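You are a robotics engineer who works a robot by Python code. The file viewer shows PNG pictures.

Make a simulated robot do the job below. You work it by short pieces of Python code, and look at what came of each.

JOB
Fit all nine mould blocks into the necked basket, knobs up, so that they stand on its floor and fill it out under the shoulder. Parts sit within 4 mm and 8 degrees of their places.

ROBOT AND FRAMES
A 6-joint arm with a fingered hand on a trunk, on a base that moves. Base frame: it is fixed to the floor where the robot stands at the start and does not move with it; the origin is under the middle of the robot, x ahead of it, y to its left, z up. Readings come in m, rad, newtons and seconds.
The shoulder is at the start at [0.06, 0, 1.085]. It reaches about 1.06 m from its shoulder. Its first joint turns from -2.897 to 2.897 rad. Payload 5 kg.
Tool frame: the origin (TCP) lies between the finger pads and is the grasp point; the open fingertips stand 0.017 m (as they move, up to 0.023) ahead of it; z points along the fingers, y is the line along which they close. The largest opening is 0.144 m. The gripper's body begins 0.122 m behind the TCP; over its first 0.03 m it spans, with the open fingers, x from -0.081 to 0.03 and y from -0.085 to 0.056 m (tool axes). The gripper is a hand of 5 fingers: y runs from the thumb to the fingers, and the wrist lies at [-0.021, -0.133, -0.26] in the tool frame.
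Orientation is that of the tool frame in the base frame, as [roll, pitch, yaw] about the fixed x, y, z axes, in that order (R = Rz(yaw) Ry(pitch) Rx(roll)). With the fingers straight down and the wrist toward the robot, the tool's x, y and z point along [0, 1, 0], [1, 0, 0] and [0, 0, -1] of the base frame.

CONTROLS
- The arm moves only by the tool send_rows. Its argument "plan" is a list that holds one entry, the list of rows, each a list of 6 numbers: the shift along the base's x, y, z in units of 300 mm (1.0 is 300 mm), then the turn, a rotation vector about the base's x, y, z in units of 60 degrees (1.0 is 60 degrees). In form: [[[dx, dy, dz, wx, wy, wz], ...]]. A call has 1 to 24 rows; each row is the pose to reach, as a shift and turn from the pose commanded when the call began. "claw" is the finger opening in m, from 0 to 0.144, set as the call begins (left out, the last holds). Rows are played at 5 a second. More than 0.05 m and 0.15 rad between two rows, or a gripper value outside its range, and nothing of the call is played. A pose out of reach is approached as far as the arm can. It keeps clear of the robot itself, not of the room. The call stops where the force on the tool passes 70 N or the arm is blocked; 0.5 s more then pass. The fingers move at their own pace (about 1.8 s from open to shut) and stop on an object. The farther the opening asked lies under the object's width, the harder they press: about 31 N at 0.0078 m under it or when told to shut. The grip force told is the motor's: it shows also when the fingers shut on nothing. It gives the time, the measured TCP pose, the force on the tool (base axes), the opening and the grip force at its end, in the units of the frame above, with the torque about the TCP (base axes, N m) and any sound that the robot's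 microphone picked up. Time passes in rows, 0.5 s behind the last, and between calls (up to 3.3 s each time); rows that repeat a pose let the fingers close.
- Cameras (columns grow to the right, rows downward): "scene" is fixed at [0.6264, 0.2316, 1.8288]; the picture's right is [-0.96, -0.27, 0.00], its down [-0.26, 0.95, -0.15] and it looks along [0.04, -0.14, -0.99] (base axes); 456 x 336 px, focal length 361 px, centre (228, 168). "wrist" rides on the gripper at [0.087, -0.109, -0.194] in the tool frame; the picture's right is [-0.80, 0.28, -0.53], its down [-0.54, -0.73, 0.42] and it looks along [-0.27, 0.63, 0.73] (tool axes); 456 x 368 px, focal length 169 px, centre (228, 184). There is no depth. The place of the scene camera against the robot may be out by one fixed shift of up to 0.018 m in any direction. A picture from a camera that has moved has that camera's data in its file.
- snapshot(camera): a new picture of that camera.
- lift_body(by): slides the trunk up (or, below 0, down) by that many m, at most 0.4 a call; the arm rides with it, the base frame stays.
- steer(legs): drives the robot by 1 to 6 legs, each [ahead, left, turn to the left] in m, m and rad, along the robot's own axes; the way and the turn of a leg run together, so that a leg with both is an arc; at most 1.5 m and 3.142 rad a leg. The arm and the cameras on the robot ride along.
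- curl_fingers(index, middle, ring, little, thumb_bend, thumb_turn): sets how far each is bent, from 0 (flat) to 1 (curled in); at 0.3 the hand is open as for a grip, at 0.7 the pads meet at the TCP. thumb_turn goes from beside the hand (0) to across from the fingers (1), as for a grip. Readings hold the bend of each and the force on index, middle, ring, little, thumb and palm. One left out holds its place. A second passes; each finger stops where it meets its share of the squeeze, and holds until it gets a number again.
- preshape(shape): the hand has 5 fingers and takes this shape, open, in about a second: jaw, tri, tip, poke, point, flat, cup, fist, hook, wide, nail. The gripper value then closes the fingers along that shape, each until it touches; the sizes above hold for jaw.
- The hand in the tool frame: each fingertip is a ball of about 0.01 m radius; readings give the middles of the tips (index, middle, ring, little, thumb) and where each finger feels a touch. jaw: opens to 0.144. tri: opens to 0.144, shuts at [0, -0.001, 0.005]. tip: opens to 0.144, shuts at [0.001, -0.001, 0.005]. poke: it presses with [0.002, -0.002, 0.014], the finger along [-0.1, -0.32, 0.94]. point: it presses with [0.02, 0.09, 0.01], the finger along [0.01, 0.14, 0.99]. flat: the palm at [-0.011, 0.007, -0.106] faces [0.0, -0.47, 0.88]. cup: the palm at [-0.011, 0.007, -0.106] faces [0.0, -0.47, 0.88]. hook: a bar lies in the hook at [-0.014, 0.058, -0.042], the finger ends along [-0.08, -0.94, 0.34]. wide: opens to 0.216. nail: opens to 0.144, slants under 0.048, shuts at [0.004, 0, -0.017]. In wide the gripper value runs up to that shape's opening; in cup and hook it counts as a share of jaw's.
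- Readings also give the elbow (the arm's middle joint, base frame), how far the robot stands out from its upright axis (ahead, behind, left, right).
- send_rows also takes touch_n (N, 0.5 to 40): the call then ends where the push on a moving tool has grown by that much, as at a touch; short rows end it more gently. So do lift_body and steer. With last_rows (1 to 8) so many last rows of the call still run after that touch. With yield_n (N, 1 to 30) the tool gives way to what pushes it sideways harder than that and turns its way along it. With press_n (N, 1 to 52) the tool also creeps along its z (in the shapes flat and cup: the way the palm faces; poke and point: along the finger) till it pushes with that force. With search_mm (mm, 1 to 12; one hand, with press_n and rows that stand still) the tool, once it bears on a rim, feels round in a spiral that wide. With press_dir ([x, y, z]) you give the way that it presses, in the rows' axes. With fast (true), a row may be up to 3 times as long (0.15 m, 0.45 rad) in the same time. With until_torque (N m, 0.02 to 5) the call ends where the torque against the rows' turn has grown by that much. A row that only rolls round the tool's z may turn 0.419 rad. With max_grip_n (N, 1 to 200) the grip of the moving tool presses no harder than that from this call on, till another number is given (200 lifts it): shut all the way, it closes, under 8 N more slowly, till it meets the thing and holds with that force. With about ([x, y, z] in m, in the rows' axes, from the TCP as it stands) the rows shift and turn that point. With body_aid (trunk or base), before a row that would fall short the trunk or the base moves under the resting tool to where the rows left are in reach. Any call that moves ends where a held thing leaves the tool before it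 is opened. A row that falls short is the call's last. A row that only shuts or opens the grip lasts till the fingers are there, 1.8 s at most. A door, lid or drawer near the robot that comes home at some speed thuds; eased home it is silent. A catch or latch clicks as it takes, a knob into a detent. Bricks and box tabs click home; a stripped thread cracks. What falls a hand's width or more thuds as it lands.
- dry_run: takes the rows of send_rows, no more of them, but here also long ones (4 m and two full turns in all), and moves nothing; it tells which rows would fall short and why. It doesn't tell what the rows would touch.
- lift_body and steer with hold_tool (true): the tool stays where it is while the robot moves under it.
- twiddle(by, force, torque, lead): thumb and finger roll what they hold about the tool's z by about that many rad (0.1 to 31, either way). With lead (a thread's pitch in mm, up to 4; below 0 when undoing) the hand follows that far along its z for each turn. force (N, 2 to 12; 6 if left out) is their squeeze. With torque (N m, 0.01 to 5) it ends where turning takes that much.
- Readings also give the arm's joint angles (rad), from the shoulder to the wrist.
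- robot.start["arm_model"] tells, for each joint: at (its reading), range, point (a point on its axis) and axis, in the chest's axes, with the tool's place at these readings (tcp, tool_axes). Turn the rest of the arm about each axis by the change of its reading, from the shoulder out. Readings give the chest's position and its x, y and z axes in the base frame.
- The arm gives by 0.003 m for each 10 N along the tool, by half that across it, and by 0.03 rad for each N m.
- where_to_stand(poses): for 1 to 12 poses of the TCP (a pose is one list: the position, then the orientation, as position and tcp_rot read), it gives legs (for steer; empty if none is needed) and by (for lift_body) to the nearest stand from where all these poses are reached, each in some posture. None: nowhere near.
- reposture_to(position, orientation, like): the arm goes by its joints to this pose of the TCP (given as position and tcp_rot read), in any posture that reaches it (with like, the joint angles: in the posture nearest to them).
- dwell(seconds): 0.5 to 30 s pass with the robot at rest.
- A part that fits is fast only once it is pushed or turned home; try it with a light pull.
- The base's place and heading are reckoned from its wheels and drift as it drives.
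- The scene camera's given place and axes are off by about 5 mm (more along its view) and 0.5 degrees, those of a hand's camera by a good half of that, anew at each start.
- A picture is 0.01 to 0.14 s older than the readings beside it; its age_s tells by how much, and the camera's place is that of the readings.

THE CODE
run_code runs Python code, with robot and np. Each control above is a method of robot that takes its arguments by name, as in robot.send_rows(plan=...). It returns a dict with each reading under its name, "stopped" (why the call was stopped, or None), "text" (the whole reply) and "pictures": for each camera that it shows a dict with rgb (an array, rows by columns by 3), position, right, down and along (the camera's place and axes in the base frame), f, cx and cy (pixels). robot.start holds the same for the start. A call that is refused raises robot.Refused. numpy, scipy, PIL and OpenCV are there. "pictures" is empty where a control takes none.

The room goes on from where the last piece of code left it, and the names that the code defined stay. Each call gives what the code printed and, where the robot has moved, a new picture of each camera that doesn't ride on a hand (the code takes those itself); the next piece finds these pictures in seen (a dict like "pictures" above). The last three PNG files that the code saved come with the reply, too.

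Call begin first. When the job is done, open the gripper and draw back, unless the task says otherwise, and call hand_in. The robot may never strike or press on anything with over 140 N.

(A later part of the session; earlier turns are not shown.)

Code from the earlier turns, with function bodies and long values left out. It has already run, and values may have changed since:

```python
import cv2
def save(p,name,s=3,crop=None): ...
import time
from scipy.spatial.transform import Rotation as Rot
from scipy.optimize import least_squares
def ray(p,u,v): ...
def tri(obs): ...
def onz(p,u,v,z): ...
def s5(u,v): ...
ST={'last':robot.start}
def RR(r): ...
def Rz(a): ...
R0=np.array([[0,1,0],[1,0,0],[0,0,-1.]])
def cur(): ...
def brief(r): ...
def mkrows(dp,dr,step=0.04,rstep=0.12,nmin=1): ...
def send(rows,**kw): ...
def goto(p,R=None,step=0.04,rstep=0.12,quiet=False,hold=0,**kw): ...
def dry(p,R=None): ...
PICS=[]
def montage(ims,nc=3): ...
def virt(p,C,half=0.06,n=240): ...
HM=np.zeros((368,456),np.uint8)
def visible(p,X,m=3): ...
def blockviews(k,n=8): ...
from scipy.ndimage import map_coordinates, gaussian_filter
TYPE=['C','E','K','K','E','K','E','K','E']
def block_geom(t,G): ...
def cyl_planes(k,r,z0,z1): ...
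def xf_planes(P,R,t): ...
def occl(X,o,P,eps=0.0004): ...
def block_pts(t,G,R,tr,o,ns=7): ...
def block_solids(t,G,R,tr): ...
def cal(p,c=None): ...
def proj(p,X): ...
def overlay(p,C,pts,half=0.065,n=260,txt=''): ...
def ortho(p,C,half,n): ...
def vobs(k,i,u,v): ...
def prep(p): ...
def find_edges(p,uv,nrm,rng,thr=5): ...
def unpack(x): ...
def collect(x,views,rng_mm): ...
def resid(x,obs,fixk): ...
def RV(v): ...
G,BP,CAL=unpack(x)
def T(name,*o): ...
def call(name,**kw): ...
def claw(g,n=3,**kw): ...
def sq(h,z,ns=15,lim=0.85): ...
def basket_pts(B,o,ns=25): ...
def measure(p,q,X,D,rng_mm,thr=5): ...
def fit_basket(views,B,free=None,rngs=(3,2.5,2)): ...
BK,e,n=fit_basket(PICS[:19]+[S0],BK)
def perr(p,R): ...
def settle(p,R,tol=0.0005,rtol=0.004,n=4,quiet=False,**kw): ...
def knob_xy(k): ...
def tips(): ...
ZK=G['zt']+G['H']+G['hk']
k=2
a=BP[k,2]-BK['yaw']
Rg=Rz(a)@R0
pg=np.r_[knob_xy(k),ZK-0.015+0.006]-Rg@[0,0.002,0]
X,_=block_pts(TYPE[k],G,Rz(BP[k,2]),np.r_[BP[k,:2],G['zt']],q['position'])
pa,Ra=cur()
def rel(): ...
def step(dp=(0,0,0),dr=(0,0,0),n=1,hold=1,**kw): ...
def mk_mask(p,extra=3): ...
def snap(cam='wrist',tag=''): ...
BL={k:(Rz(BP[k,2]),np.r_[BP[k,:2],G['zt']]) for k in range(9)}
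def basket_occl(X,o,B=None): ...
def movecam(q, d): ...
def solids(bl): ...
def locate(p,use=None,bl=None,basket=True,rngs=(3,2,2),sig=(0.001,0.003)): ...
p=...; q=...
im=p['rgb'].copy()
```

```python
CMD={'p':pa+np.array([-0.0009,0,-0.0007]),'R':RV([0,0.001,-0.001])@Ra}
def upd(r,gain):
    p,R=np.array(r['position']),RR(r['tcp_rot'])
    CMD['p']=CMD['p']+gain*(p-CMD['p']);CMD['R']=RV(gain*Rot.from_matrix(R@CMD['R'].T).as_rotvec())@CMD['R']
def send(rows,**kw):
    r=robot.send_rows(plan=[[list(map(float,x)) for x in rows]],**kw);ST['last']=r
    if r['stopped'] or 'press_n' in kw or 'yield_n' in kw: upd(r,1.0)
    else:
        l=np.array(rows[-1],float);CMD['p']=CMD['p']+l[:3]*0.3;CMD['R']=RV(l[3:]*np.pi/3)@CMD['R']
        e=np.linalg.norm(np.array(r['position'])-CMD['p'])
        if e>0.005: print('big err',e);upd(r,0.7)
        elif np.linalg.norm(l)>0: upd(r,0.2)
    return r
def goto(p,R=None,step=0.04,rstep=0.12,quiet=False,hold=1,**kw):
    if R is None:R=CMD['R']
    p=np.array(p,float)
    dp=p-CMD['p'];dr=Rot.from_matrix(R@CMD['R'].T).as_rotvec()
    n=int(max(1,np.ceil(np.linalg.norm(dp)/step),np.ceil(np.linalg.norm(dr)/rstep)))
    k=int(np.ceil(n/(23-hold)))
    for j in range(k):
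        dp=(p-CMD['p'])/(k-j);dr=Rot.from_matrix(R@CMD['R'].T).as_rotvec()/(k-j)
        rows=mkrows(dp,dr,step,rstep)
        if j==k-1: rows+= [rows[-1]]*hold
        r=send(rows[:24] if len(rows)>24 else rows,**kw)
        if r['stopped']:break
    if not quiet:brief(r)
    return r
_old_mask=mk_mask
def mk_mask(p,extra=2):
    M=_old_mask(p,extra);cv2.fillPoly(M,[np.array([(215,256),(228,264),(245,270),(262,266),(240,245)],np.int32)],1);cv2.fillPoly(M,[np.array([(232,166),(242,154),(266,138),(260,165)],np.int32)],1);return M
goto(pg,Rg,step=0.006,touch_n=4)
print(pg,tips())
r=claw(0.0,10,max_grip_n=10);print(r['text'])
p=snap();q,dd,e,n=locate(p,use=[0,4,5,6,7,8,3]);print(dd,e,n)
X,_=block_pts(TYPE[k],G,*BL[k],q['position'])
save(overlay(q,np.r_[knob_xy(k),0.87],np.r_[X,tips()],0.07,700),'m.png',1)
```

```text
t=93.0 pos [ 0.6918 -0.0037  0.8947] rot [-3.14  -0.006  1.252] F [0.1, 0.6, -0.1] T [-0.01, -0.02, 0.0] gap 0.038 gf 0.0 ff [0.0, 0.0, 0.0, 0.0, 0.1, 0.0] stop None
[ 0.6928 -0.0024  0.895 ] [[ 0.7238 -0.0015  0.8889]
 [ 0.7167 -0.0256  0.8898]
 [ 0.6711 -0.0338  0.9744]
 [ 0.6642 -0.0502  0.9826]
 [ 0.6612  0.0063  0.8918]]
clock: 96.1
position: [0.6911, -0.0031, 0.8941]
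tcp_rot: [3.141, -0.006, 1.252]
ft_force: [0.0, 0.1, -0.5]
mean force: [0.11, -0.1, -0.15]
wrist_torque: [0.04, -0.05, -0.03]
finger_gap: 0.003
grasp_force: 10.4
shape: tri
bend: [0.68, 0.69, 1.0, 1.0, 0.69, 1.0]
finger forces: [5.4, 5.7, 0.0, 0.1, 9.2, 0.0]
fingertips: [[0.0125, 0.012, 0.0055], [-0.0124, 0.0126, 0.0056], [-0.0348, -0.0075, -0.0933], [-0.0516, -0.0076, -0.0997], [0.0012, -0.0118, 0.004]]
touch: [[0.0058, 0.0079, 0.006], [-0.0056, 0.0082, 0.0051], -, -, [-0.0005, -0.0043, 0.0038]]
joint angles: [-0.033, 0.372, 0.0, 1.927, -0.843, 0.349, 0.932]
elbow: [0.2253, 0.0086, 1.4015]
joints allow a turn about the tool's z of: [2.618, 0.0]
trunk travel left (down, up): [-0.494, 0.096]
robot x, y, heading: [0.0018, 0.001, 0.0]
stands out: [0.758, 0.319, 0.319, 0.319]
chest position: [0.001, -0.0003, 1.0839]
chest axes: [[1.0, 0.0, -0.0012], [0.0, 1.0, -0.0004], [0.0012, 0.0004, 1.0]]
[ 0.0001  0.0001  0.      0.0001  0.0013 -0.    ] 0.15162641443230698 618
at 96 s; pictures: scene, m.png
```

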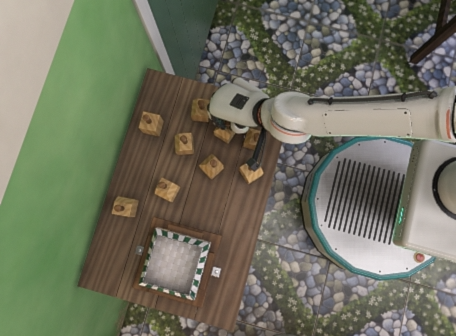

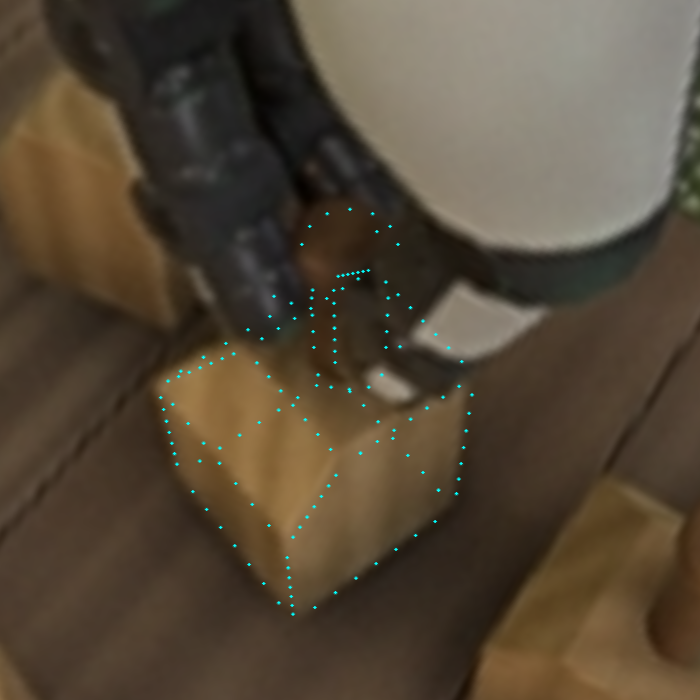

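```python
def fit_block(k,R,t,qs,others=None,sig_t=(0.002,0.002,0.002),sig_r=(0.05,0.05,0.08),pivot=None,rngs=(4,3,2,2),inb=True,extra=None):
    # qs: list of (picture, calibrated camera); pivot in block frame
    pv=np.zeros(3) if pivot is None else np.array(pivot);c=t+R@pv
    def pose(d): 
        Rn=RV(d[3:])@R;return Rn,c+d[:3]-Rn@pv
    d=np.zeros(6);sol=solids(others or {})
    for rng in rngs:
        obs=[];Rn,tn=pose(d)
        for p,q in qs:
            o=q['position'];X,D=block_pts(TYPE[k],G,Rn,tn,o,ns=11);v=visible(q,X)
            if inb:v&=~basket_occl(X,o)
            for P in sol+block_solids(TYPE[k],G,Rn,tn):v&=~occl(X,o,P)
            if v.sum()<4:continue
            g,uv,nr,wt=measure(p,q,X[v],D[v],rng,4);obs.append((q,(X[v][g]-tn)@Rn,uv,nr,wt))
        if not obs:return R,t,9,0,None
        def f(d):
            Rn,tn=pose(d)
            return np.concatenate([((proj(q,Xl@Rn.T+tn)-uv)*nr).sum(1)*wt for q,Xl,uv,nr,wt in obs]+[d[:3]/np.array(sig_t)*0.5,d[3:]/np.array(sig_r)*0.5])
        s=least_squares(f,d,loss='soft_l1',f_scale=0.35,x_scale=1e-3,max_nfev=12);d=s.x
    Rn,tn=pose(d)
    return Rn,tn,np.median(abs(s.fun[:-6])),len(s.fun)-6,np.sqrt(np.diag(np.linalg.inv(s.jac.T@s.jac)))*0.35
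def rpy(R): return np.degrees(Rot.from_matrix(R).as_euler('xyz')).round(2)
def draw(p,q,bl,C,half=0.07,n=600,txt=''):
    o=q['position'];sol=solids(bl);pts=[]
    for k,(R,t) in bl.items():
        X,_=block_pts(TYPE[k],G,R,t,o);v=visible(q,X)&~basket_occl(X,o)
        for P in sol:v&=~occl(X,o,P)
        pts.append(X[v])
    return overlay(q,C,np.vstack(pts),half,n,txt)
HELD={}
def note_grasp(k,q):
    R,t=BL.pop(k);HELD.update(k=k,R=q['tR'].T@R,t=q['tR'].T@(t-q['tp']))
def knob_centre_tool():
    tc=ST['last'].get('touch');
    try:
        P=np.array([tc[0],tc[1],tc[4]],float)
        s=least_squares(lambda c:np.linalg.norm(P[:,:2]-c,axis=1)-0.0075,[0,0.003]);return np.r_[s.x,P[:,2].mean()]
    except Exception as e:return None
def look_held(show=True,use=None,update=True,sig_t=(0.001,0.001,0.0007),sig_r=(0.05,0.05,0.08)):
    k=HELD['k'];p=snap();q0=cal(p)
    Rw=q0['tR']@HELD['R'];tw=q0['tR']@HELD['t']+q0['tp']
    q,dd,e,n=locate(p,use=list(BL) if use is None else use,bl={**BL,k:(Rw,tw)})
    Rw=q['tR']@HELD['R'];tw=q['tR']@HELD['t']+q['tp']
    pv=Rw.T@(q['tp']+q['tR']@[0,0.003,0.005]-tw)
    Rn,tn,e2,n2,sd=fit_block(k,Rw,tw,[(p,q)],BL,sig_t,sig_r,pv)
    if update:HELD.update(R=q['tR'].T@Rn,t=q['tR'].T@(tn-q['tp']))
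    print('cam corr',(dd*1e3).round(1),round(e,2),n,'| block',tn,'rpy',rpy(Rn),'fit',round(e2,2),n2,'sd',None if sd is None else (sd*1e3).round(1))
    print('   in hand: rpy',rpy(R0@q['tR'].T@Rn),'t',(q['tR'].T@(tn-q['tp'])*1e3).round(1),'rel basket mm',(toB(tn)*1e3).round(1))
    if show:save(draw(p,q,{**BL,k:(Rn,tn)},tn+[0,0,0.05],0.085,700),'h.png',1)
    return Rn,tn,q
def toB(t): return Rz(-BK['yaw'])@(np.array(t)-[BK['x'],BK['y'],BK['zf']])
def frB(v): return Rz(BK['yaw'])@np.array(v,float)+[BK['x'],BK['y'],BK['zf']]
print(ST['last'].get('touch'),knob_centre_tool())
note_grasp(2,q)
look_held(False)
goto(pg+[0,0,0.03],Rg,step=0.005)
look_held();print(knob_centre_tool(),ST['last']['fingertips'])
r=call('dwell',seconds=2);print(r['mean force'])
```

```text
[[0.0058, 0.0079, 0.006], [-0.0056, 0.0082, 0.0051], None, None, [-0.0005, -0.0043, 0.0038]] [-0.      0.0032  0.005 ]
cam corr [ 0.1  0.1 -0.1  0.5  1.3  0. ] 0.16 666 | block [0.7026 0.0006 0.8048] rpy [  0.4    1.44 -17.83] fit 0.16 91 sd [0.6 0.4 0.6 5.4 7.5 6. ]
   in hand: rpy [0.06 1.39 0.43] t [ 6.4  9.8 89.3] rel basket mm [ -31.4 -387.7   -7.8]
t=97.9 pos [ 0.6916 -0.0023  0.9263] rot [ 3.141 -0.006  1.252] F [-0.3, 0.2, -0.3] T [0.0, 0.02, 0.03] gap 0.0034 gf 10.1 ff [5.9, 6.0, 0.0, 0.1, 9.5, 0.0] stop None
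cam corr [ 0.2 -1.2  0.6 -0.7  1.1  0.9] 0.16 679 | block [0.703  0.0016 0.8358] rpy [  0.3    1.98 -18.15] fit 0.12 100 sd [0.4 0.5 0.9 4.9 4.6 5.1]
   in hand: rpy [0.01 1.97 0.06] t [ 7.9  9.1 91.2] rel basket mm [ -31.  -386.7   23.2]
[-0.0004  0.0035  0.0046] [[0.0125, 0.012, 0.0055], [-0.0124, 0.0126, 0.0056], [-0.0347, -0.006, -0.0937], [-0.0516, -0.0076, -0.0997], [0.0012, -0.0118, 0.004]]
[-0.15, -0.07, -0.66]
at 100 s; pictures: scene, h.png
```

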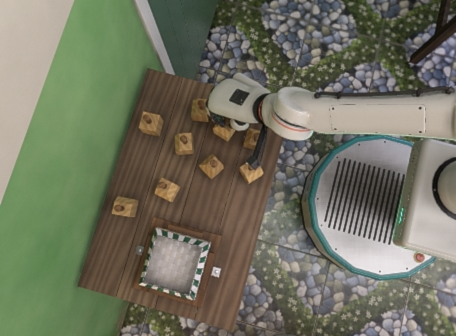

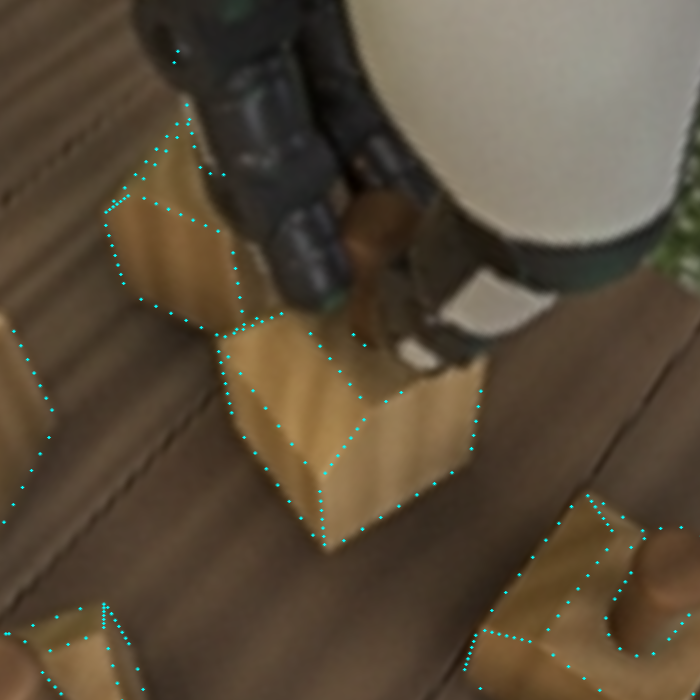

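```python
def hand_for(Rb,tb):
    Rh=Rb@HELD['R'].T;return np.array(tb)-Rh@HELD['t'],Rh
def blk_goto(v,yaw,**kw):
    p,R=hand_for(Rz(BK['yaw']+yaw),frB(np.array(v)*1e-3));return goto(p,R,**kw)
goto(np.r_[pg[:2],1.03],Rg,step=0.015)
p_,R_=hand_for(Rz(BK['yaw']),frB([0.026,0.026,0.115]));print(dry(p_,R_))
blk_goto([26,26,115],0,step=0.025)
p_,R_=hand_for(Rz(BK['yaw']),frB([0.04,0.04,0.0]));print(dry(p_,R_))
blk_goto([26,26,95],0,step=0.01)
look_held();print(knob_centre_tool())
```

```text
t=101.9 pos [ 0.6924 -0.0008  1.0291] rot [ 3.141 -0.006  1.252] F [0.3, 0.3, -1.1] T [0.01, -0.02, -0.03] gap 0.0051 gf 9.9 ff [8.2, 7.1, 0.0, 0.1, 9.1, 0.0] stop None
every row is in reach
fingertips at the last pose, as now bent (base frame): [[0.758, 0.417, 1.013], [0.758, 0.393, 1.014], [0.737, 0.371, 1.112], [0.734, 0.354, 1.119], [0.733, 0.406, 1.014]]
t=106.5 pos [0.7459 0.4068 1.0187] rot [ 3.104 -0.003  1.574] F [0.6, 0.1, -0.9] T [-0.04, 0.02, -0.01] gap 0.0046 gf 9.7 ff [5.5, 6.7, 0.0, 0.0, 8.6, 0.1] stop None
every row is in reach
fingertips at the last pose, as now bent (base frame): [[0.771, 0.434, 0.897], [0.772, 0.409, 0.898], [0.751, 0.386, 0.996], [0.748, 0.369, 1.003], [0.748, 0.421, 0.899]]
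t=107.5 pos [0.7458 0.4075 0.9983] rot [ 3.104 -0.003  1.574] F [0.8, -0.5, -0.6] T [-0.01, 0.01, -0.01] gap 0.0046 gf 10.5 ff [5.5, 6.8, 0.0, 0.1, 8.6, 0.0] stop None
cam corr [-0.2 -0.4  0.6  1.  -0.2  1.7] 0.16 466 | block [0.7527 0.4187 0.9087] rpy [ 4.95  2.45 -2.43] fit 0.14 64 sd [0.5 0.4 0.5 8.3 7.  9.8]
   in hand: rpy [ 4.61  4.6  -2.73] t [11.2  3.8 90.4] rel basket mm [20.6 30.2 96.1]
[-0.0004  0.0036  0.0041]
at 108 s; pictures: scene, h.png
```

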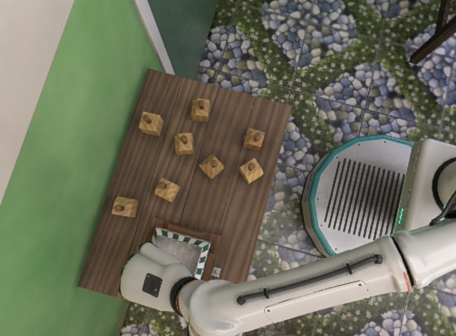

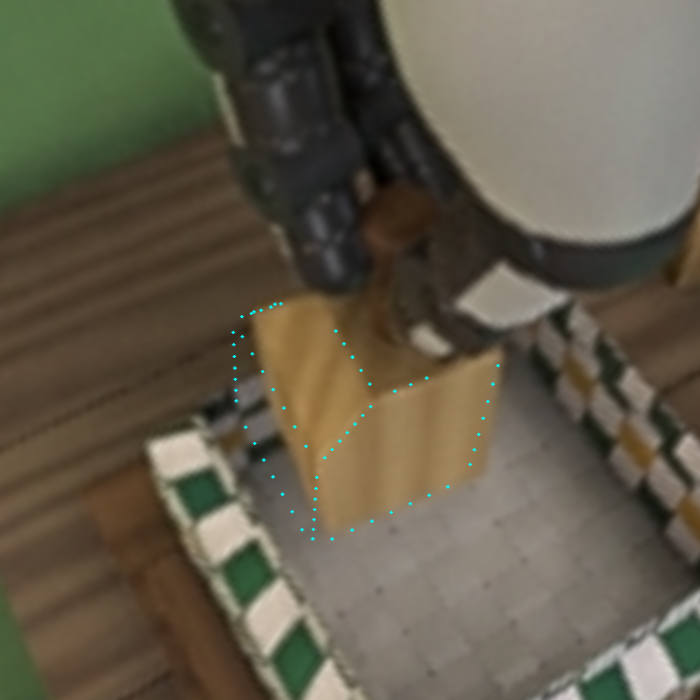

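```python
def edge_score(p,q,k,R,t,others,inb=True):
    o=q['position'];X,D=block_pts(TYPE[k],G,R,t,o,ns=11);v=visible(q,X)
    if inb:v&=~basket_occl(X,o)
    for P in others+block_solids(TYPE[k],G,R,t):v&=~occl(X,o,P)
    if v.sum()<5:return 0
    X=X[v];D=D[v];uv=proj(q,X);tg=proj(q,X+D/np.linalg.norm(D,axis=1)[:,None]*1e-3)-uv
    ln=np.linalg.norm(tg,axis=1);tg/=ln[:,None];nr=np.c_[-tg[:,1],tg[:,0]];g=prep(p)
    sm=lambda P:np.stack([map_coordinates(g[i],[P[:,1]-.5,P[:,0]-.5],order=1,mode='nearest') for i in range(3)],-1)
    a,b=sm(uv+nr*0.8),sm(uv-nr*0.8)
    wood=lambda c:np.clip(((c[:,0]-c[:,2])/(c.sum(1)+1)-0.13)/0.08,0,1)*np.clip((c[:,1]/(c[:,0]+1)-0.55)/0.1,0,1)
    s=np.minimum(np.linalg.norm(a-b,axis=1),30)*np.maximum(wood(a),wood(b))
    w_=np.minimum(ln*np.linalg.norm(D,axis=1),np.median(ln)*0.048)
    return (s*w_).sum()/w_.sum()
def coarse(p,q,k,R,t,pv,span=0.12,others=None):
    c=t+R@pv;sol=solids({j:v for j,v in (others or {}).items() if np.linalg.norm(v[1][:2]-t[:2])<0.12});res=[]
    for a in np.linspace(-span,span,9):
        for b in np.linspace(-span,span,9):
            for y in(-span/2,0,span/2):
                Rn=RV([a,b,y])@R;res.append((edge_score(p,q,k,Rn,c-Rn@pv,sol),a,b,y))
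    res.sort(reverse=True);return [(RV(r[1:])@R,c-RV(r[1:])@R@pv) for r in res[:4]],sol
def look_held(show=True,use=None,update=True,sig_t=(0.0007,0.0007,0.0007),sig_r=(0.05,0.05,0.08),span=0.12,name='h.png'):
    k=HELD['k'];p=snap();q0=cal(p)
    # re-anchor the knob axis on the felt contacts
    kc=knob_centre_tool()
    if kc is not None:
        kl=np.r_[block_geom(TYPE[k],G)[2],0];ax=HELD['R'][:,2];P0=HELD['t']+HELD['R']@kl
        s_=(kc[2]-P0[2])/ax[2];HELD['t']=HELD['t']+(kc-(P0+ax*s_));HELD['gh']=s_
    else:kc=np.array([0,0.003,0.005])
    Rw=q0['tR']@HELD['R'];tw=q0['tR']@HELD['t']+q0['tp']
    q,dd,e,n=locate(p,use=list(BL) if use is None else use,bl={**BL,k:(Rw,tw)})
    Rw=q['tR']@HELD['R'];tw=q['tR']@HELD['t']+q['tp']
    pv=Rw.T@(q['tp']+q['tR']@kc-tw)
    cands,sol=coarse(p,q,k,Rw,tw,pv,span,BL);best=None
    for Rc,tc in cands+[(Rw,tw)]:
        out=fit_block(k,Rc,tc,[(p,q)],BL,sig_t,sig_r,pv,rngs=(3,2,2));sc=edge_score(p,q,k,out[0],out[1],sol)
        if best is None or sc>best[0]:best=(sc,out)
    Rn,tn,e2,n2,sd=best[1]
    if update:HELD.update(R=q['tR'].T@Rn,t=q['tR'].T@(tn-q['tp']))
    print('cam corr',(dd*1e3).round(1),round(e,2),n,'| block rpy',rpy(Rz(-BK['yaw'])@Rn),'fit',round(e2,2),n2,'score',round(best[0],1),'sd',None if sd is None else (sd*1e3).round(1))
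    print('   in hand: rpy',rpy(R0@q['tR'].T@Rn),'t',(q['tR'].T@(tn-q['tp'])*1e3).round(1),'gh %.1f'%(HELD.get('gh',0)*1e3),'| bottom rel basket mm',(toB(tn)*1e3).round(1))
    if show:save(draw(p,q,{**BL,k:(Rn,tn)},tn+[0,0,0.05],0.085,700),name,1)
    return Rn,tn,q
HELD['R']=R0.T@Rot.from_euler('xyz',[0,2,0],degrees=True).as_matrix();HELD['t']=np.array([7.9,9.1,90.3])*1e-3
t0=time.time();look_held();print(time.time()-t0,ST['last']['fingertips'],ST['last']['touch'])
```

```text
cam corr [-0.2 -0.4  0.7  1.4 -0.4  1.7] 0.17 469 | block rpy [-1.25  2.53 -8.7 ] fit 0.14 91 score 17.0 sd [0.4 0.4 0.8 4.8 5.8 6. ]
   in hand: rpy [-1.83  4.64 -8.75] t [ 3.4  3.4 91.7] gh 86.1 | bottom rel basket mm [20.3 22.4 95. ]
1.9879150390625 [[0.0134, 0.011, 0.0069], [-0.0124, 0.0116, 0.0044], [-0.0347, -0.006, -0.0937], [-0.0516, -0.0076, -0.0997], [0.0002, -0.0121, 0.004]] [[0.0058, 0.0072, 0.0045], [-0.0068, 0.0068, 0.0038], None, None, [0.0011, -0.0034, 0.0039]]
at 108 s; pictures: h.png
```

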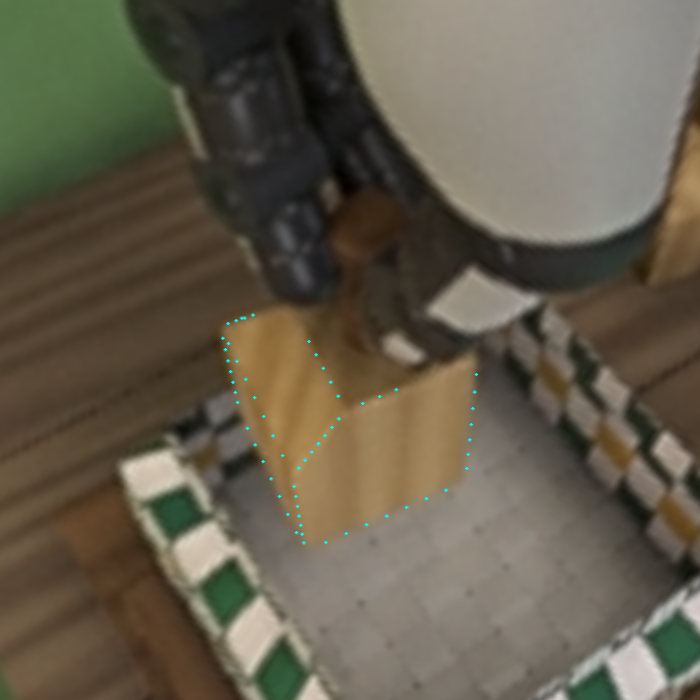

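```python
for i in range(2):
    r=call('dwell',seconds=3);print(r['finger forces'],r['fingertips'][0],r['fingertips'][1],r['fingertips'][4])
    look_held(False,span=0.05)
for i in range(2):
    r=blk_goto([26,26,95],0,step=0.01,rstep=0.04);print(r['fingertips'][0],r['fingertips'][1],r['fingertips'][4])
    look_held(span=0.08)
```

```text
[5.5, 6.8, 0.0, 0.1, 8.7, 0.0] [0.0134, 0.011, 0.0069] [-0.0124, 0.0116, 0.0044] [0.0002, -0.0121, 0.004]
cam corr [-0.2 -0.4  0.7  1.1 -0.9  1.6] 0.16 479 | block rpy [-1.18  2.45 -8.54] fit 0.12 88 score 17.0 sd [0.4 0.3 0.7 4.6 5.8 5.8]
   in hand: rpy [-1.74  4.6  -8.58] t [ 3.4  3.8 92.3] gh 87.0 | bottom rel basket mm [20.6 22.3 94.9]
[6.3, 7.1, 0.1, 0.0, 8.5, 0.0] [0.0134, 0.011, 0.0069] [-0.0124, 0.0116, 0.0044] [0.0007, -0.0117, 0.004]
cam corr [-0.2 -0.4  0.7  1.  -0.8  1.5] 0.16 476 | block rpy [-0.63  1.76 -9.25] fit 0.15 94 score 16.9 sd [0.4 0.3 0.5 4.4 5.9 5.8]
   in hand: rpy [-1.21  3.89 -9.29] t [ 4.2  4.9 92.7] gh 87.6 | bottom rel basket mm [21.8 23.  94.5]
t=115.2 pos [0.7489 0.4081 0.9997] rot [ 3.069 -0.013  1.734] F [0.1, 0.0, -0.8] T [-0.03, 0.03, -0.07] gap 0.0035 gf 10.6 ff [6.2, 7.2, 0.1, 0.1, 8.4, 0.1] stop None
[0.0134, 0.011, 0.0069] [-0.0124, 0.0116, 0.0044] [0.0007, -0.0117, 0.004]
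cam corr [-0.5 -1.1  0.1  0.   0.   1. ] 0.18 551 | block rpy [ 0.24 -0.07  0.13] fit 0.13 95 score 18.4 sd [0.4 0.3 0.4 4.6 5.8 5.6]
   in hand: rpy [-1.15  3.92 -9.03] t [ 4.8  4.6 92.9] gh 87.8 | bottom rel basket mm [26.5 26.2 95. ]
t=115.7 pos [0.7471 0.4078 1.0014] rot [ 3.069 -0.013  1.734] F [-0.4, -1.2, -1.6] T [0.02, 0.01, 0.03] gap 0.0035 gf 9.8 ff [6.3, 7.1, 0.1, 0.0, 8.4, 0.0] stop None
[0.0134, 0.011, 0.0069] [-0.0124, 0.0116, 0.0044] [0.0007, -0.0117, 0.004]
cam corr [ 0.1 -0.5  0.3 -3.1  0.9  3.1] 0.2 562 | block rpy [-0.12 -0.18  0.15] fit 0.2 98 score 18.6 sd [0.4 0.3 0.7 4.5 5.6 5.8]
   in hand: rpy [-1.34  3.76 -9.14] t [ 4.5  4.8 93.9] gh 88.5 | bottom rel basket mm [25.5 26.  95.9]
at 116 s; pictures: scene, h.png
```

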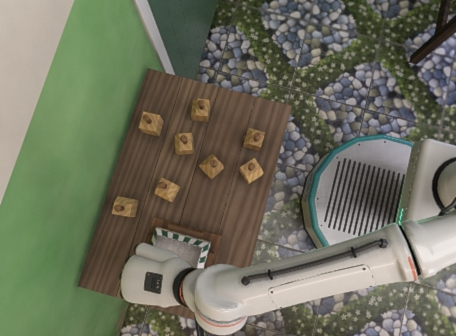

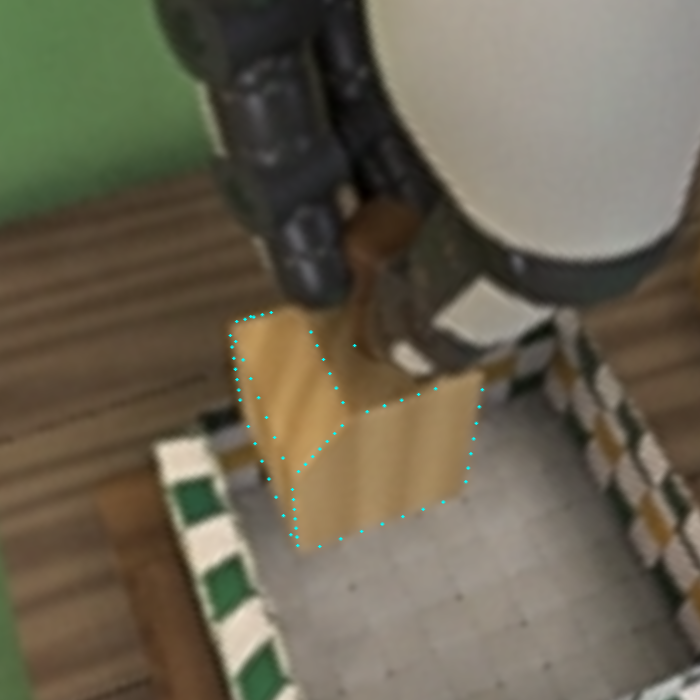

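```python
r=blk_goto([26,26,8],0,step=0.005,touch_n=3)
look_held(span=0.06);print(tips()[[0,1,4]],ST['last']['touch'])
```

```text
t=119.8 pos [0.7481 0.4068 0.9119] rot [ 3.072 -0.013  1.734] F [-0.7, 0.2, -1.4] T [0.02, 0.06, 0.0] gap 0.003 gf 9.9 ff [5.0, 4.4, 0.0, 0.0, 7.6, 0.0] stop None
cam corr [-0.1 -1.2 -0.2  0.6  0.9  2.1] 0.19 465 | block rpy [-0.45 -0.63 -0.54] fit 0.08 76 score 12.1 sd [0.5 0.3 0.6 6.4 8.6 6. ]
   in hand: rpy [-1.89  3.13 -9.75] t [ 2.3  6.1 93.6] gh 89.0 | bottom rel basket mm [27.6 22.7  6.3]
[[0.7572 0.422  0.906 ]
 [0.762  0.3956 0.9075]
 [0.7367 0.4057 0.9071]] [[0.0059, 0.0073, 0.0044], [-0.0067, 0.0074, 0.0051], None, None, [0.0009, -0.0042, 0.004]]
at 120 s; pictures: scene, h.png
```

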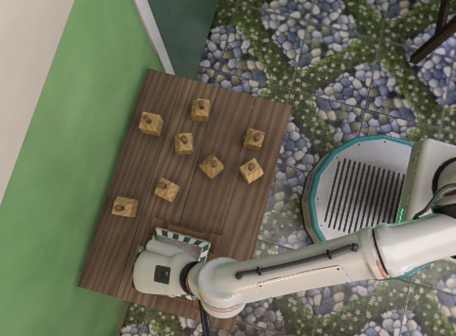

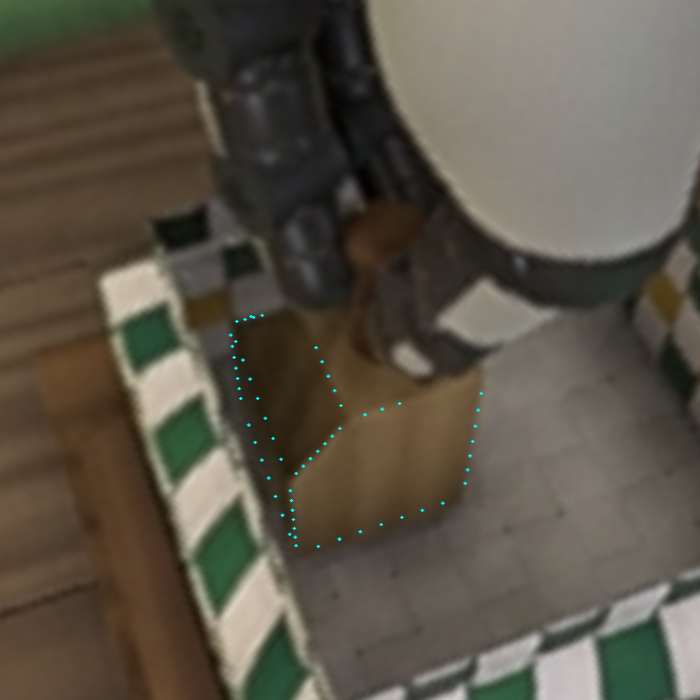

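```python
r=goto(CMD['p']+[0,0,-0.002],step=0.002,touch_n=2.5)
r=goto(CMD['p']+[0.014,0.014,0],step=0.002,touch_n=2.5)
print((np.array([toB(t) for t in tips()[[0,1,4]]])*1e3).round(1))
def fmean(n=3):
    r=send([[0]*6]*n);return np.array(r['mean force'])
f0=fmean(5);print(f0)
for i in range(12):
    r=step((0,0,-0.001),hold=4);f=np.array(r['mean force']);print(i,r['position'],round(CMD['p'][2],4),f,r['finger forces'])
    if f[2]-f0[2]>0.9:break
look_held(span=0.06,update=False)
```

```text
t=121.7 pos [0.7486 0.4068 0.9119] rot [ 3.072 -0.011  1.734] F [0.6, -0.3, -1.5] T [-0.01, 0.03, -0.01] gap 0.0031 gf 9.8 ff [5.0, 4.6, 0.0, 0.1, 8.0, 0.0] stop stopped in row 3: the force on the tool changed by as much as was asked; the commanded pose now lies on the row's line, as far along as the tool got
t=124.0 pos [0.7619 0.4207 0.9116] rot [ 3.072 -0.011  1.734] F [-0.7, -0.7, 0.5] T [-0.02, -0.01, -0.02] gap 0.003 gf 10.0 ff [4.7, 4.9, 0.1, 0.1, 7.8, 0.0] stop None
[[39.  47.2 93. ]
 [43.7 20.8 94.7]
 [18.6 30.4 93.3]]
[-0.32 -0.01  0.55]
0 [0.7621, 0.4212, 0.9114] 0.911 [-0.34 -0.81  2.48] [4.5, 5.9, 0.0, 0.0, 8.5, 0.0]
cam corr [ 0.6 -0.   0.3  0.4  0.8  1.7] 0.19 466 | block rpy [-1.72 -2.77 -1.06] fit 0.05 31 score 14.0 sd [ 0.4  0.4  0.5  9.9 12.1 15.7]
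   in hand: rpy [ -3.09   1.11 -10.21] t [ 0.1  7.8 93.6] gh 88.8 | bottom rel basket mm [44.7 36.1  6.3]
at 126 s; pictures: scene, h.png
```

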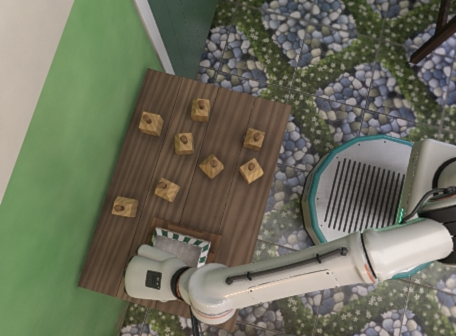

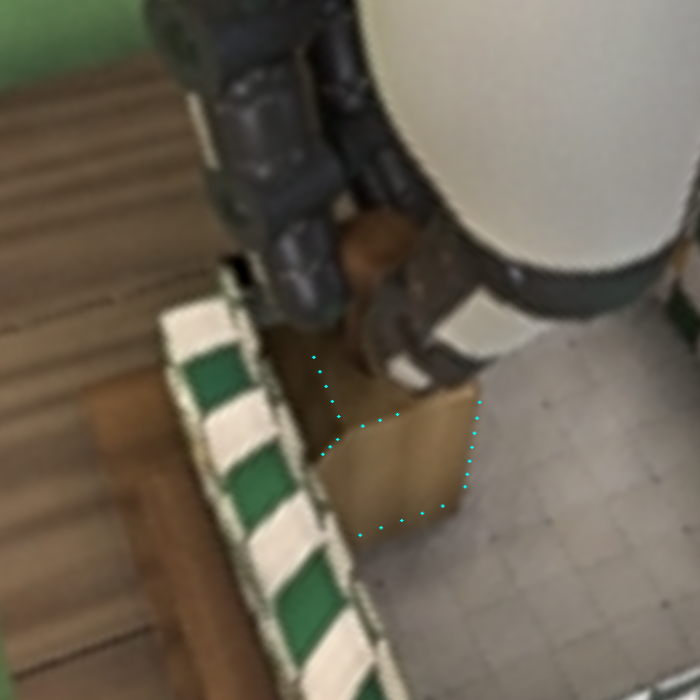

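```python
r=claw(0.018,6);brief(r);print((np.array([toB(t) for t in tips()[[0,1,4]]])*1e3).round(1))
r=goto(CMD['p']+[0,0,0.04],step=0.004,touch_n=4)
k=HELD['k'];HELD.clear()
BL[k]=(Rz(BK['yaw']),frB([0.042,0.039,0.005]))
def survey(poses):
    out=[]
    for p,a in poses:
        goto(p,Rz(a)@R0,quiet=True,hold=2);out.append(snap())
    return out
def park_look():
    goto([0.62,0.17,0.99],R0,quiet=True);return snap('scene')
ps=survey([([0.76,0.32,0.97],0),([0.70,0.28,0.97],0.5),([0.66,0.36,0.97],-0.6)])
ps.append(park_look())
def fit_standing(k,qs,fixz=False,span=(0.006,0.08)):
    R,t=BL[k];oth={j:v for j,v in BL.items() if j!=k}
    sol=solids({j:v for j,v in oth.items() if np.linalg.norm(v[1][:2]-t[:2])<0.12});best=(0,R,t)
    if span[0]>0:
        for dx in np.linspace(-1,1,5)*span[0]:
            for dy in np.linspace(-1,1,5)*span[0]:
                for da in(-span[1],0,span[1]):
                    Rn,tn=Rz(da)@R,t+[dx,dy,0];sc=sum(edge_score(p,q,k,Rn,tn,sol) for p,q in qs)
                    if sc>best[0]:best=(sc,Rn,tn)
    Rn,tn,e,n,sd=fit_block(k,best[1],best[2],qs,oth,(0.01,0.01,1e-5 if fixz else 0.01),(1e-4,1e-4,0.2),rngs=(3,2,2,2))
    BL[k]=(Rn,tn);print(k,TYPE[k],'rel',(toB(tn)*1e3).round(1),'yaw %.1f'%rpy(Rz(-BK['yaw'])@Rn)[2],'fit %.2f'%e,n,'sd',None if sd is None else (sd*1e3).round(2)[[0,1,2,5]])
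def cams(ps,use=None):
    out=[]
    for p in ps:
        if p['cam']=='wrist':
            q,dd,e,n=locate(p,use=use if use is not None else [j for j in BL if np.abs(toB(BL[j][1])[:2]).max()>0.1])
        else:q=cal(p)
        out.append((p,q))
    return out
qs=cams(ps);fit_standing(2,qs)
save(montage([draw(p,q,BL,frB([0,0,0.06]),0.1,600) for p,q in qs],2),'m.png',1)
```

```text
t=128.4 pos [0.7624 0.4212 0.9116] rot [ 3.072 -0.011  1.734] F [-0.3, -0.2, 0.3] T [0.01, 0.01, 0.01] gap 0.0171 gf 0.2 ff [0.0, 0.0, 0.1, 0.1, 0.0, 0.0] stop None
[[47.3 48.3 94.5]
 [51.6 24.2 95.5]
 [ 9.4 29.8 92.5]]
t=131.0 pos [0.7621 0.4214 0.9506] rot [ 3.072 -0.011  1.734] F [0.1, 0.7, -0.5] T [0.0, 0.01, -0.03] gap 0.0171 gf 0.0 ff [0.1, 0.0, 0.1, 0.0, 0.0, 0.0] stop None
2 K rel [39.2 39.1  7.4] yaw -0.6 fit 0.16 506 sd [0.11 0.06 0.23 3.33]
at 138 s; pictures: scene, m.png
```

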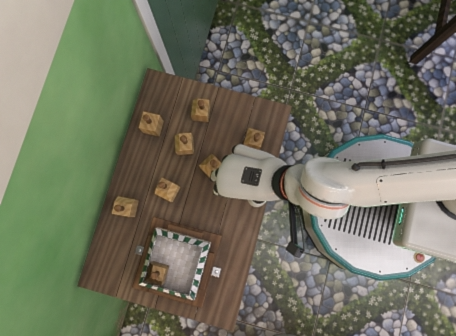

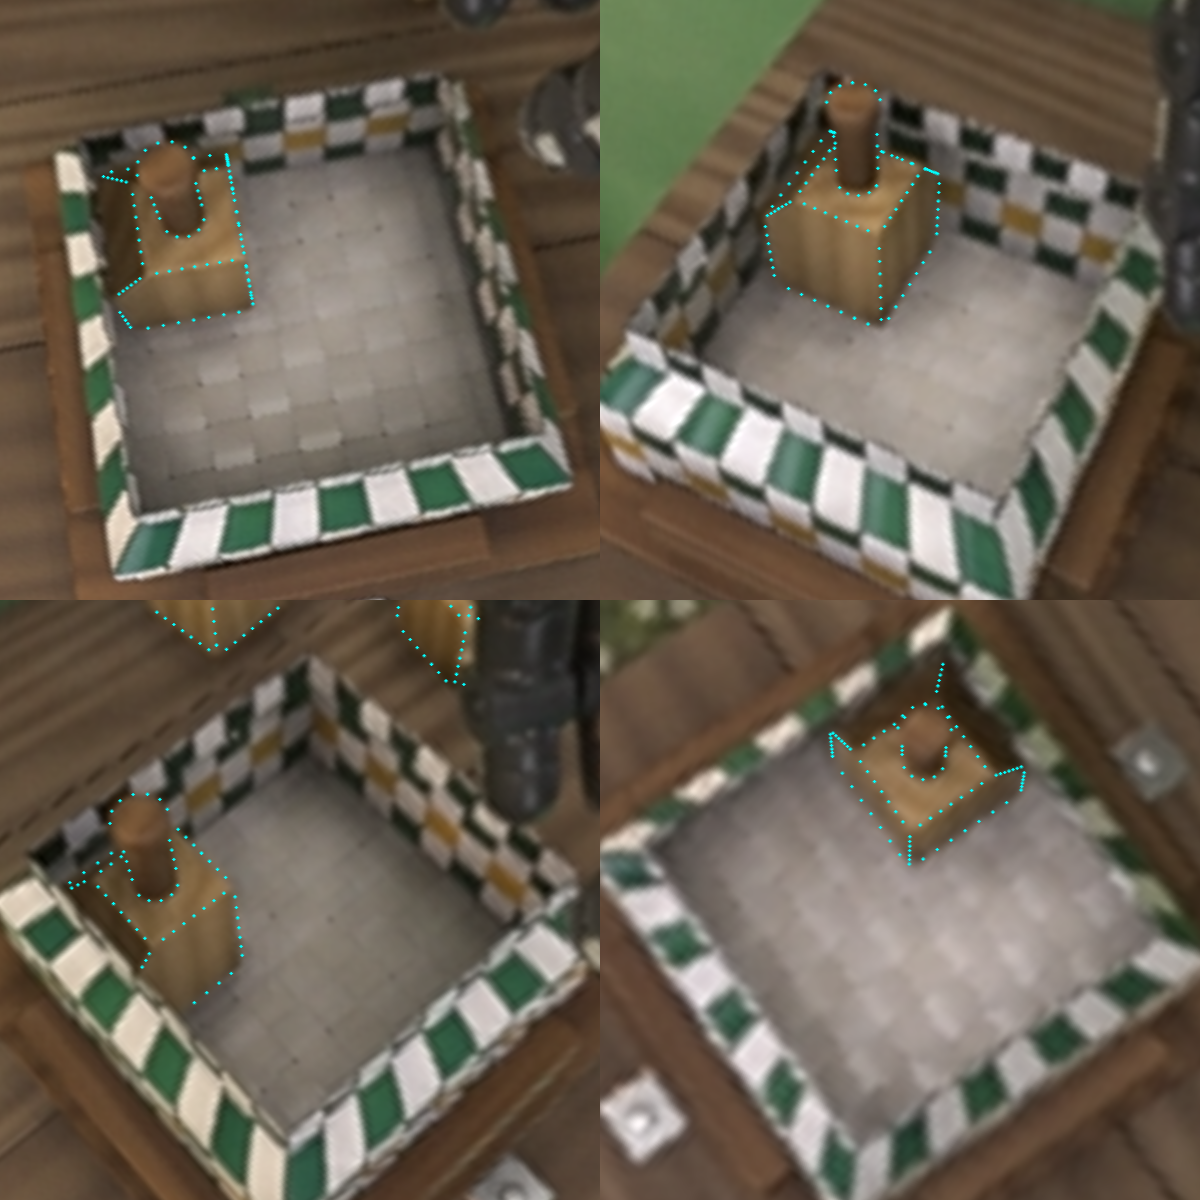

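```python
ZF=0.820
def toB(t): return Rz(-BK['yaw'])@(np.array(t)-[BK['x'],BK['y'],ZF])
def frB(v): return Rz(BK['yaw'])@np.array(v,float)+[BK['x'],BK['y'],ZF]
goto([0.66,0.24,1.02],R0)
r=call('preshape',shape='poke');r=call('dwell',seconds=1);print(r['text'])
p=snap();save(p,'w.png',4,(170,120,330,290))
Rt=RV([0,-0.33,0])@R0
goto([0.66,0.24,1.02],RV([0,-0.6,0])@R0)
s=snap('scene');save(s,'s.png',6,(170,150,310,260))
```

```text
t=139.3 pos [0.6616 0.2392 1.0198] rot [-3.139  0.003  1.569] F [1.0, -0.8, -0.7] T [-0.03, 0.02, -0.02] gap 0.0171 gf 0.1 ff [0.1, 0.1, 0.1, 0.0, 0.0, 0.0] stop None
clock: 141.9
position: [0.6623, 0.2393, 1.0201]
tcp_rot: [-3.141, 0.002, 1.569]
ft_force: [-0.7, 0.6, 0.0]
mean force: [-0.1, 0.29, 0.19]
wrist_torque: [0.0, 0.03, -0.02]
finger_gap: 0.0
grasp_force: 0.1
shape: poke
bend: [0.71, 0.93, 0.95, 0.96, 1.0, 1.0]
finger forces: [0.0, 0.1, 0.1, 0.1, 0.0, 0.1]
fingertips: [[0.0031, 0.0007, 0.0038], [-0.0118, -0.0053, -0.0673], [-0.0354, -0.0104, -0.0777], [-0.0531, -0.0124, -0.088], [0.0092, -0.004, -0.058]]
joint angles: [-0.436, 0.251, 0.0, 1.752, -0.653, 0.688, 0.583]
elbow: [0.1736, 0.0519, 1.4183]
trunk travel left (down, up): [-0.494, 0.096]
robot x, y, heading: [0.0018, 0.001, 0.0]
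stands out: [0.721, 0.319, 0.345, 0.319]
chest position: [0.0018, 0.001, 1.0846]
chest axes: [[1.0, 0.0, -0.001], [0.0, 1.0, -0.001], [0.001, 0.001, 1.0]]
t=143.7 pos [0.6598 0.2402 1.0203] rot [ 2.543 -0.004  1.571] F [-1.0, 0.4, -0.1] T [0.0, 0.03, -0.01] gap 0.0 gf 0.0 ff [0.1, 0.0, 0.0, 0.0, 0.1, 0.0] stop None
at 144 s; pictures: scene, w.png, s.png
```

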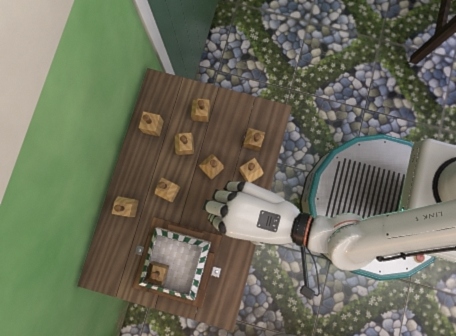

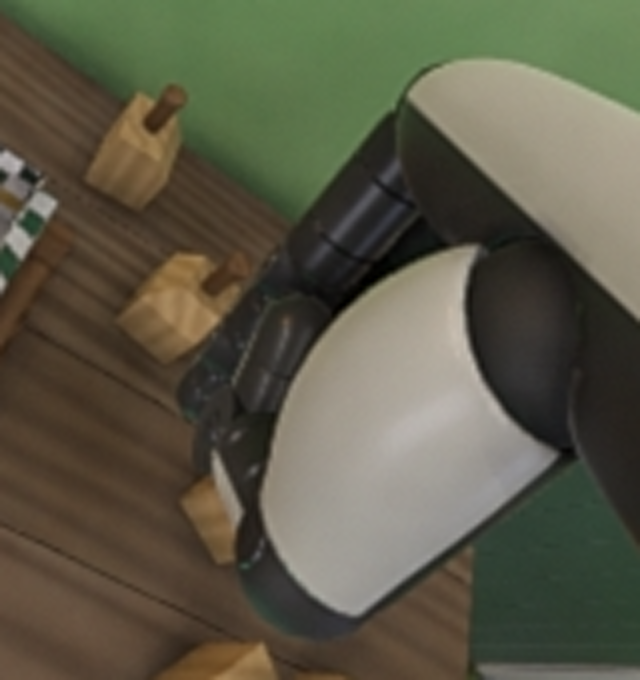

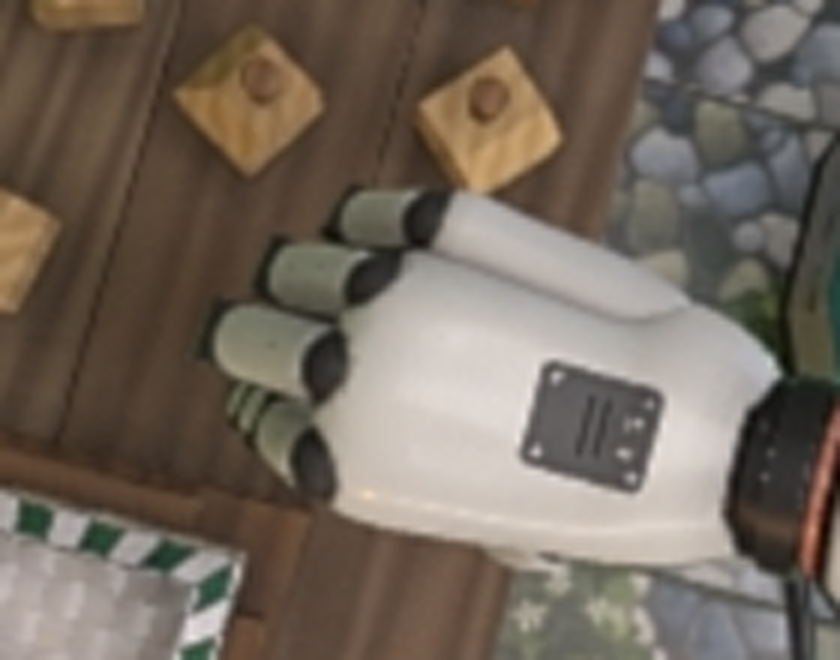

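```python
goto([0.64,0.2,1.2],RV([0,-0.6,0])@R0)
zs=np.array([np.cos(-0.3),np.sin(-0.3),0]);xs=np.array([0,0,1.]);Rs=np.c_[xs,np.cross(zs,xs),zs]
for az in(-0.6,-0.3,0,0.3):
    zs=np.array([np.cos(az),np.sin(az),0]);Rs=np.c_[xs,np.cross(zs,xs),zs]
    print(az,Rs[:,1],dry([0.68,0.2,1.35],Rs)[:200])
```

```text
t=145.3 pos [0.6389 0.1999 1.2007] rot [ 2.543 -0.006  1.572] F [-0.3, -1.1, -0.8] T [0.01, 0.02, 0.0] gap 0.0 gf 0.0 ff [0.0, 0.1, 0.0, 0.0, 0.0, 0.0] stop None
-0.6 [-0.5646 -0.8253  0.    ] every row is in reach
fingertips at the last pose, as now bent (base frame): [[0.683, 0.198, 1.353], [0.628, 0.243, 1.338], [0.622, 0.253, 1.314], [0.614, 0.26, 1.297], [0.635, 0.237, 1.359]]
-0.3 [-0.2955 -0.9553  0.    ] every row is in reach
fingertips at the last pose, as now bent (base frame): [[0.684, 0.199, 1.353], [0.618, 0.225, 1.338], [0.609, 0.233, 1.314], [0.6, 0.238, 1.297], [0.626, 0.222, 1.359]]
0 [ 0. -1.  0.] every row is in reach
fingertips at the last pose, as now bent (base frame): [[0.684, 0.2, 1.353], [0.613, 0.206, 1.338], [0.602, 0.211, 1.314], [0.592, 0.213, 1.297], [0.622, 0.205, 1.359]]
0.3 [ 0.2955 -0.9553  0.    ] would fall short: row 7, 8 (row 7: joint 6 at its end (1 is at the shoulder); short by 0.009 m and 0.105 rad; another posture of the arm reaches the last pose; with body_aid the robot looks for a plac
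at 145 s; pictures: scene
```

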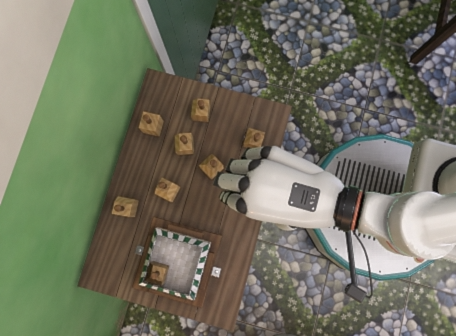

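```python
az=-0.5;zs=np.array([np.cos(az),np.sin(az),0]);Rs=np.c_[xs,np.cross(zs,xs),zs]
goto([0.68,0.2,1.38],Rs)
def profile(s,x0=0.0,n=800,half=0.1):
    q=cal(s);g=(np.arange(n)+.5-n/2)/n*2*half;u,v=np.meshgrid(g,g)
    Xl=np.stack([0*u+x0,u,v-0.06],-1);X=Xl@s['tR'].T+s['tp']
    uv=proj(q,X).astype(np.float32)-.5;im=cv2.remap(s['rgb'],uv[...,0],uv[...,1],cv2.INTER_CUBIC).copy()
    for a in np.arange(-0.08,0.1,0.02):
        c=int((a+half)/2/half*n);cv2.line(im,(c,0),(c,n),(255,255,0),1);cv2.line(im,(0,c),(n,c),(255,255,0),1)
        cv2.putText(im,'%d'%round(a*1e3),(c+2,14),0,0.5,(255,0,0));cv2.putText(im,'%d'%round(a*1e3-60),(2,c-2),0,0.5,(255,0,0))
    for t in s['tips']:cv2.circle(im,(int((t[1]+half)/2/half*n),int((t[2]+0.06+half)/2/half*n)),4,(255,0,0),-1)
    return im
a_=profile(snap('scene'))
call('preshape',shape='tri');claw(0.004,8)
b_=profile(snap('scene'))
save(np.hstack([a_,b_]),'m.png',1)
```

```text
t=149.3 pos [0.6795 0.2003 1.38  ] rot [-0.965 -1.567 -2.68 ] F [0.0, 0.2, 0.4] T [0.03, -0.01, 0.03] gap 0.0 gf 0.0 ff [0.0, 0.1, 0.0, 0.0, 0.0, 0.0] stop None
at 154 s; pictures: scene, m.png
```

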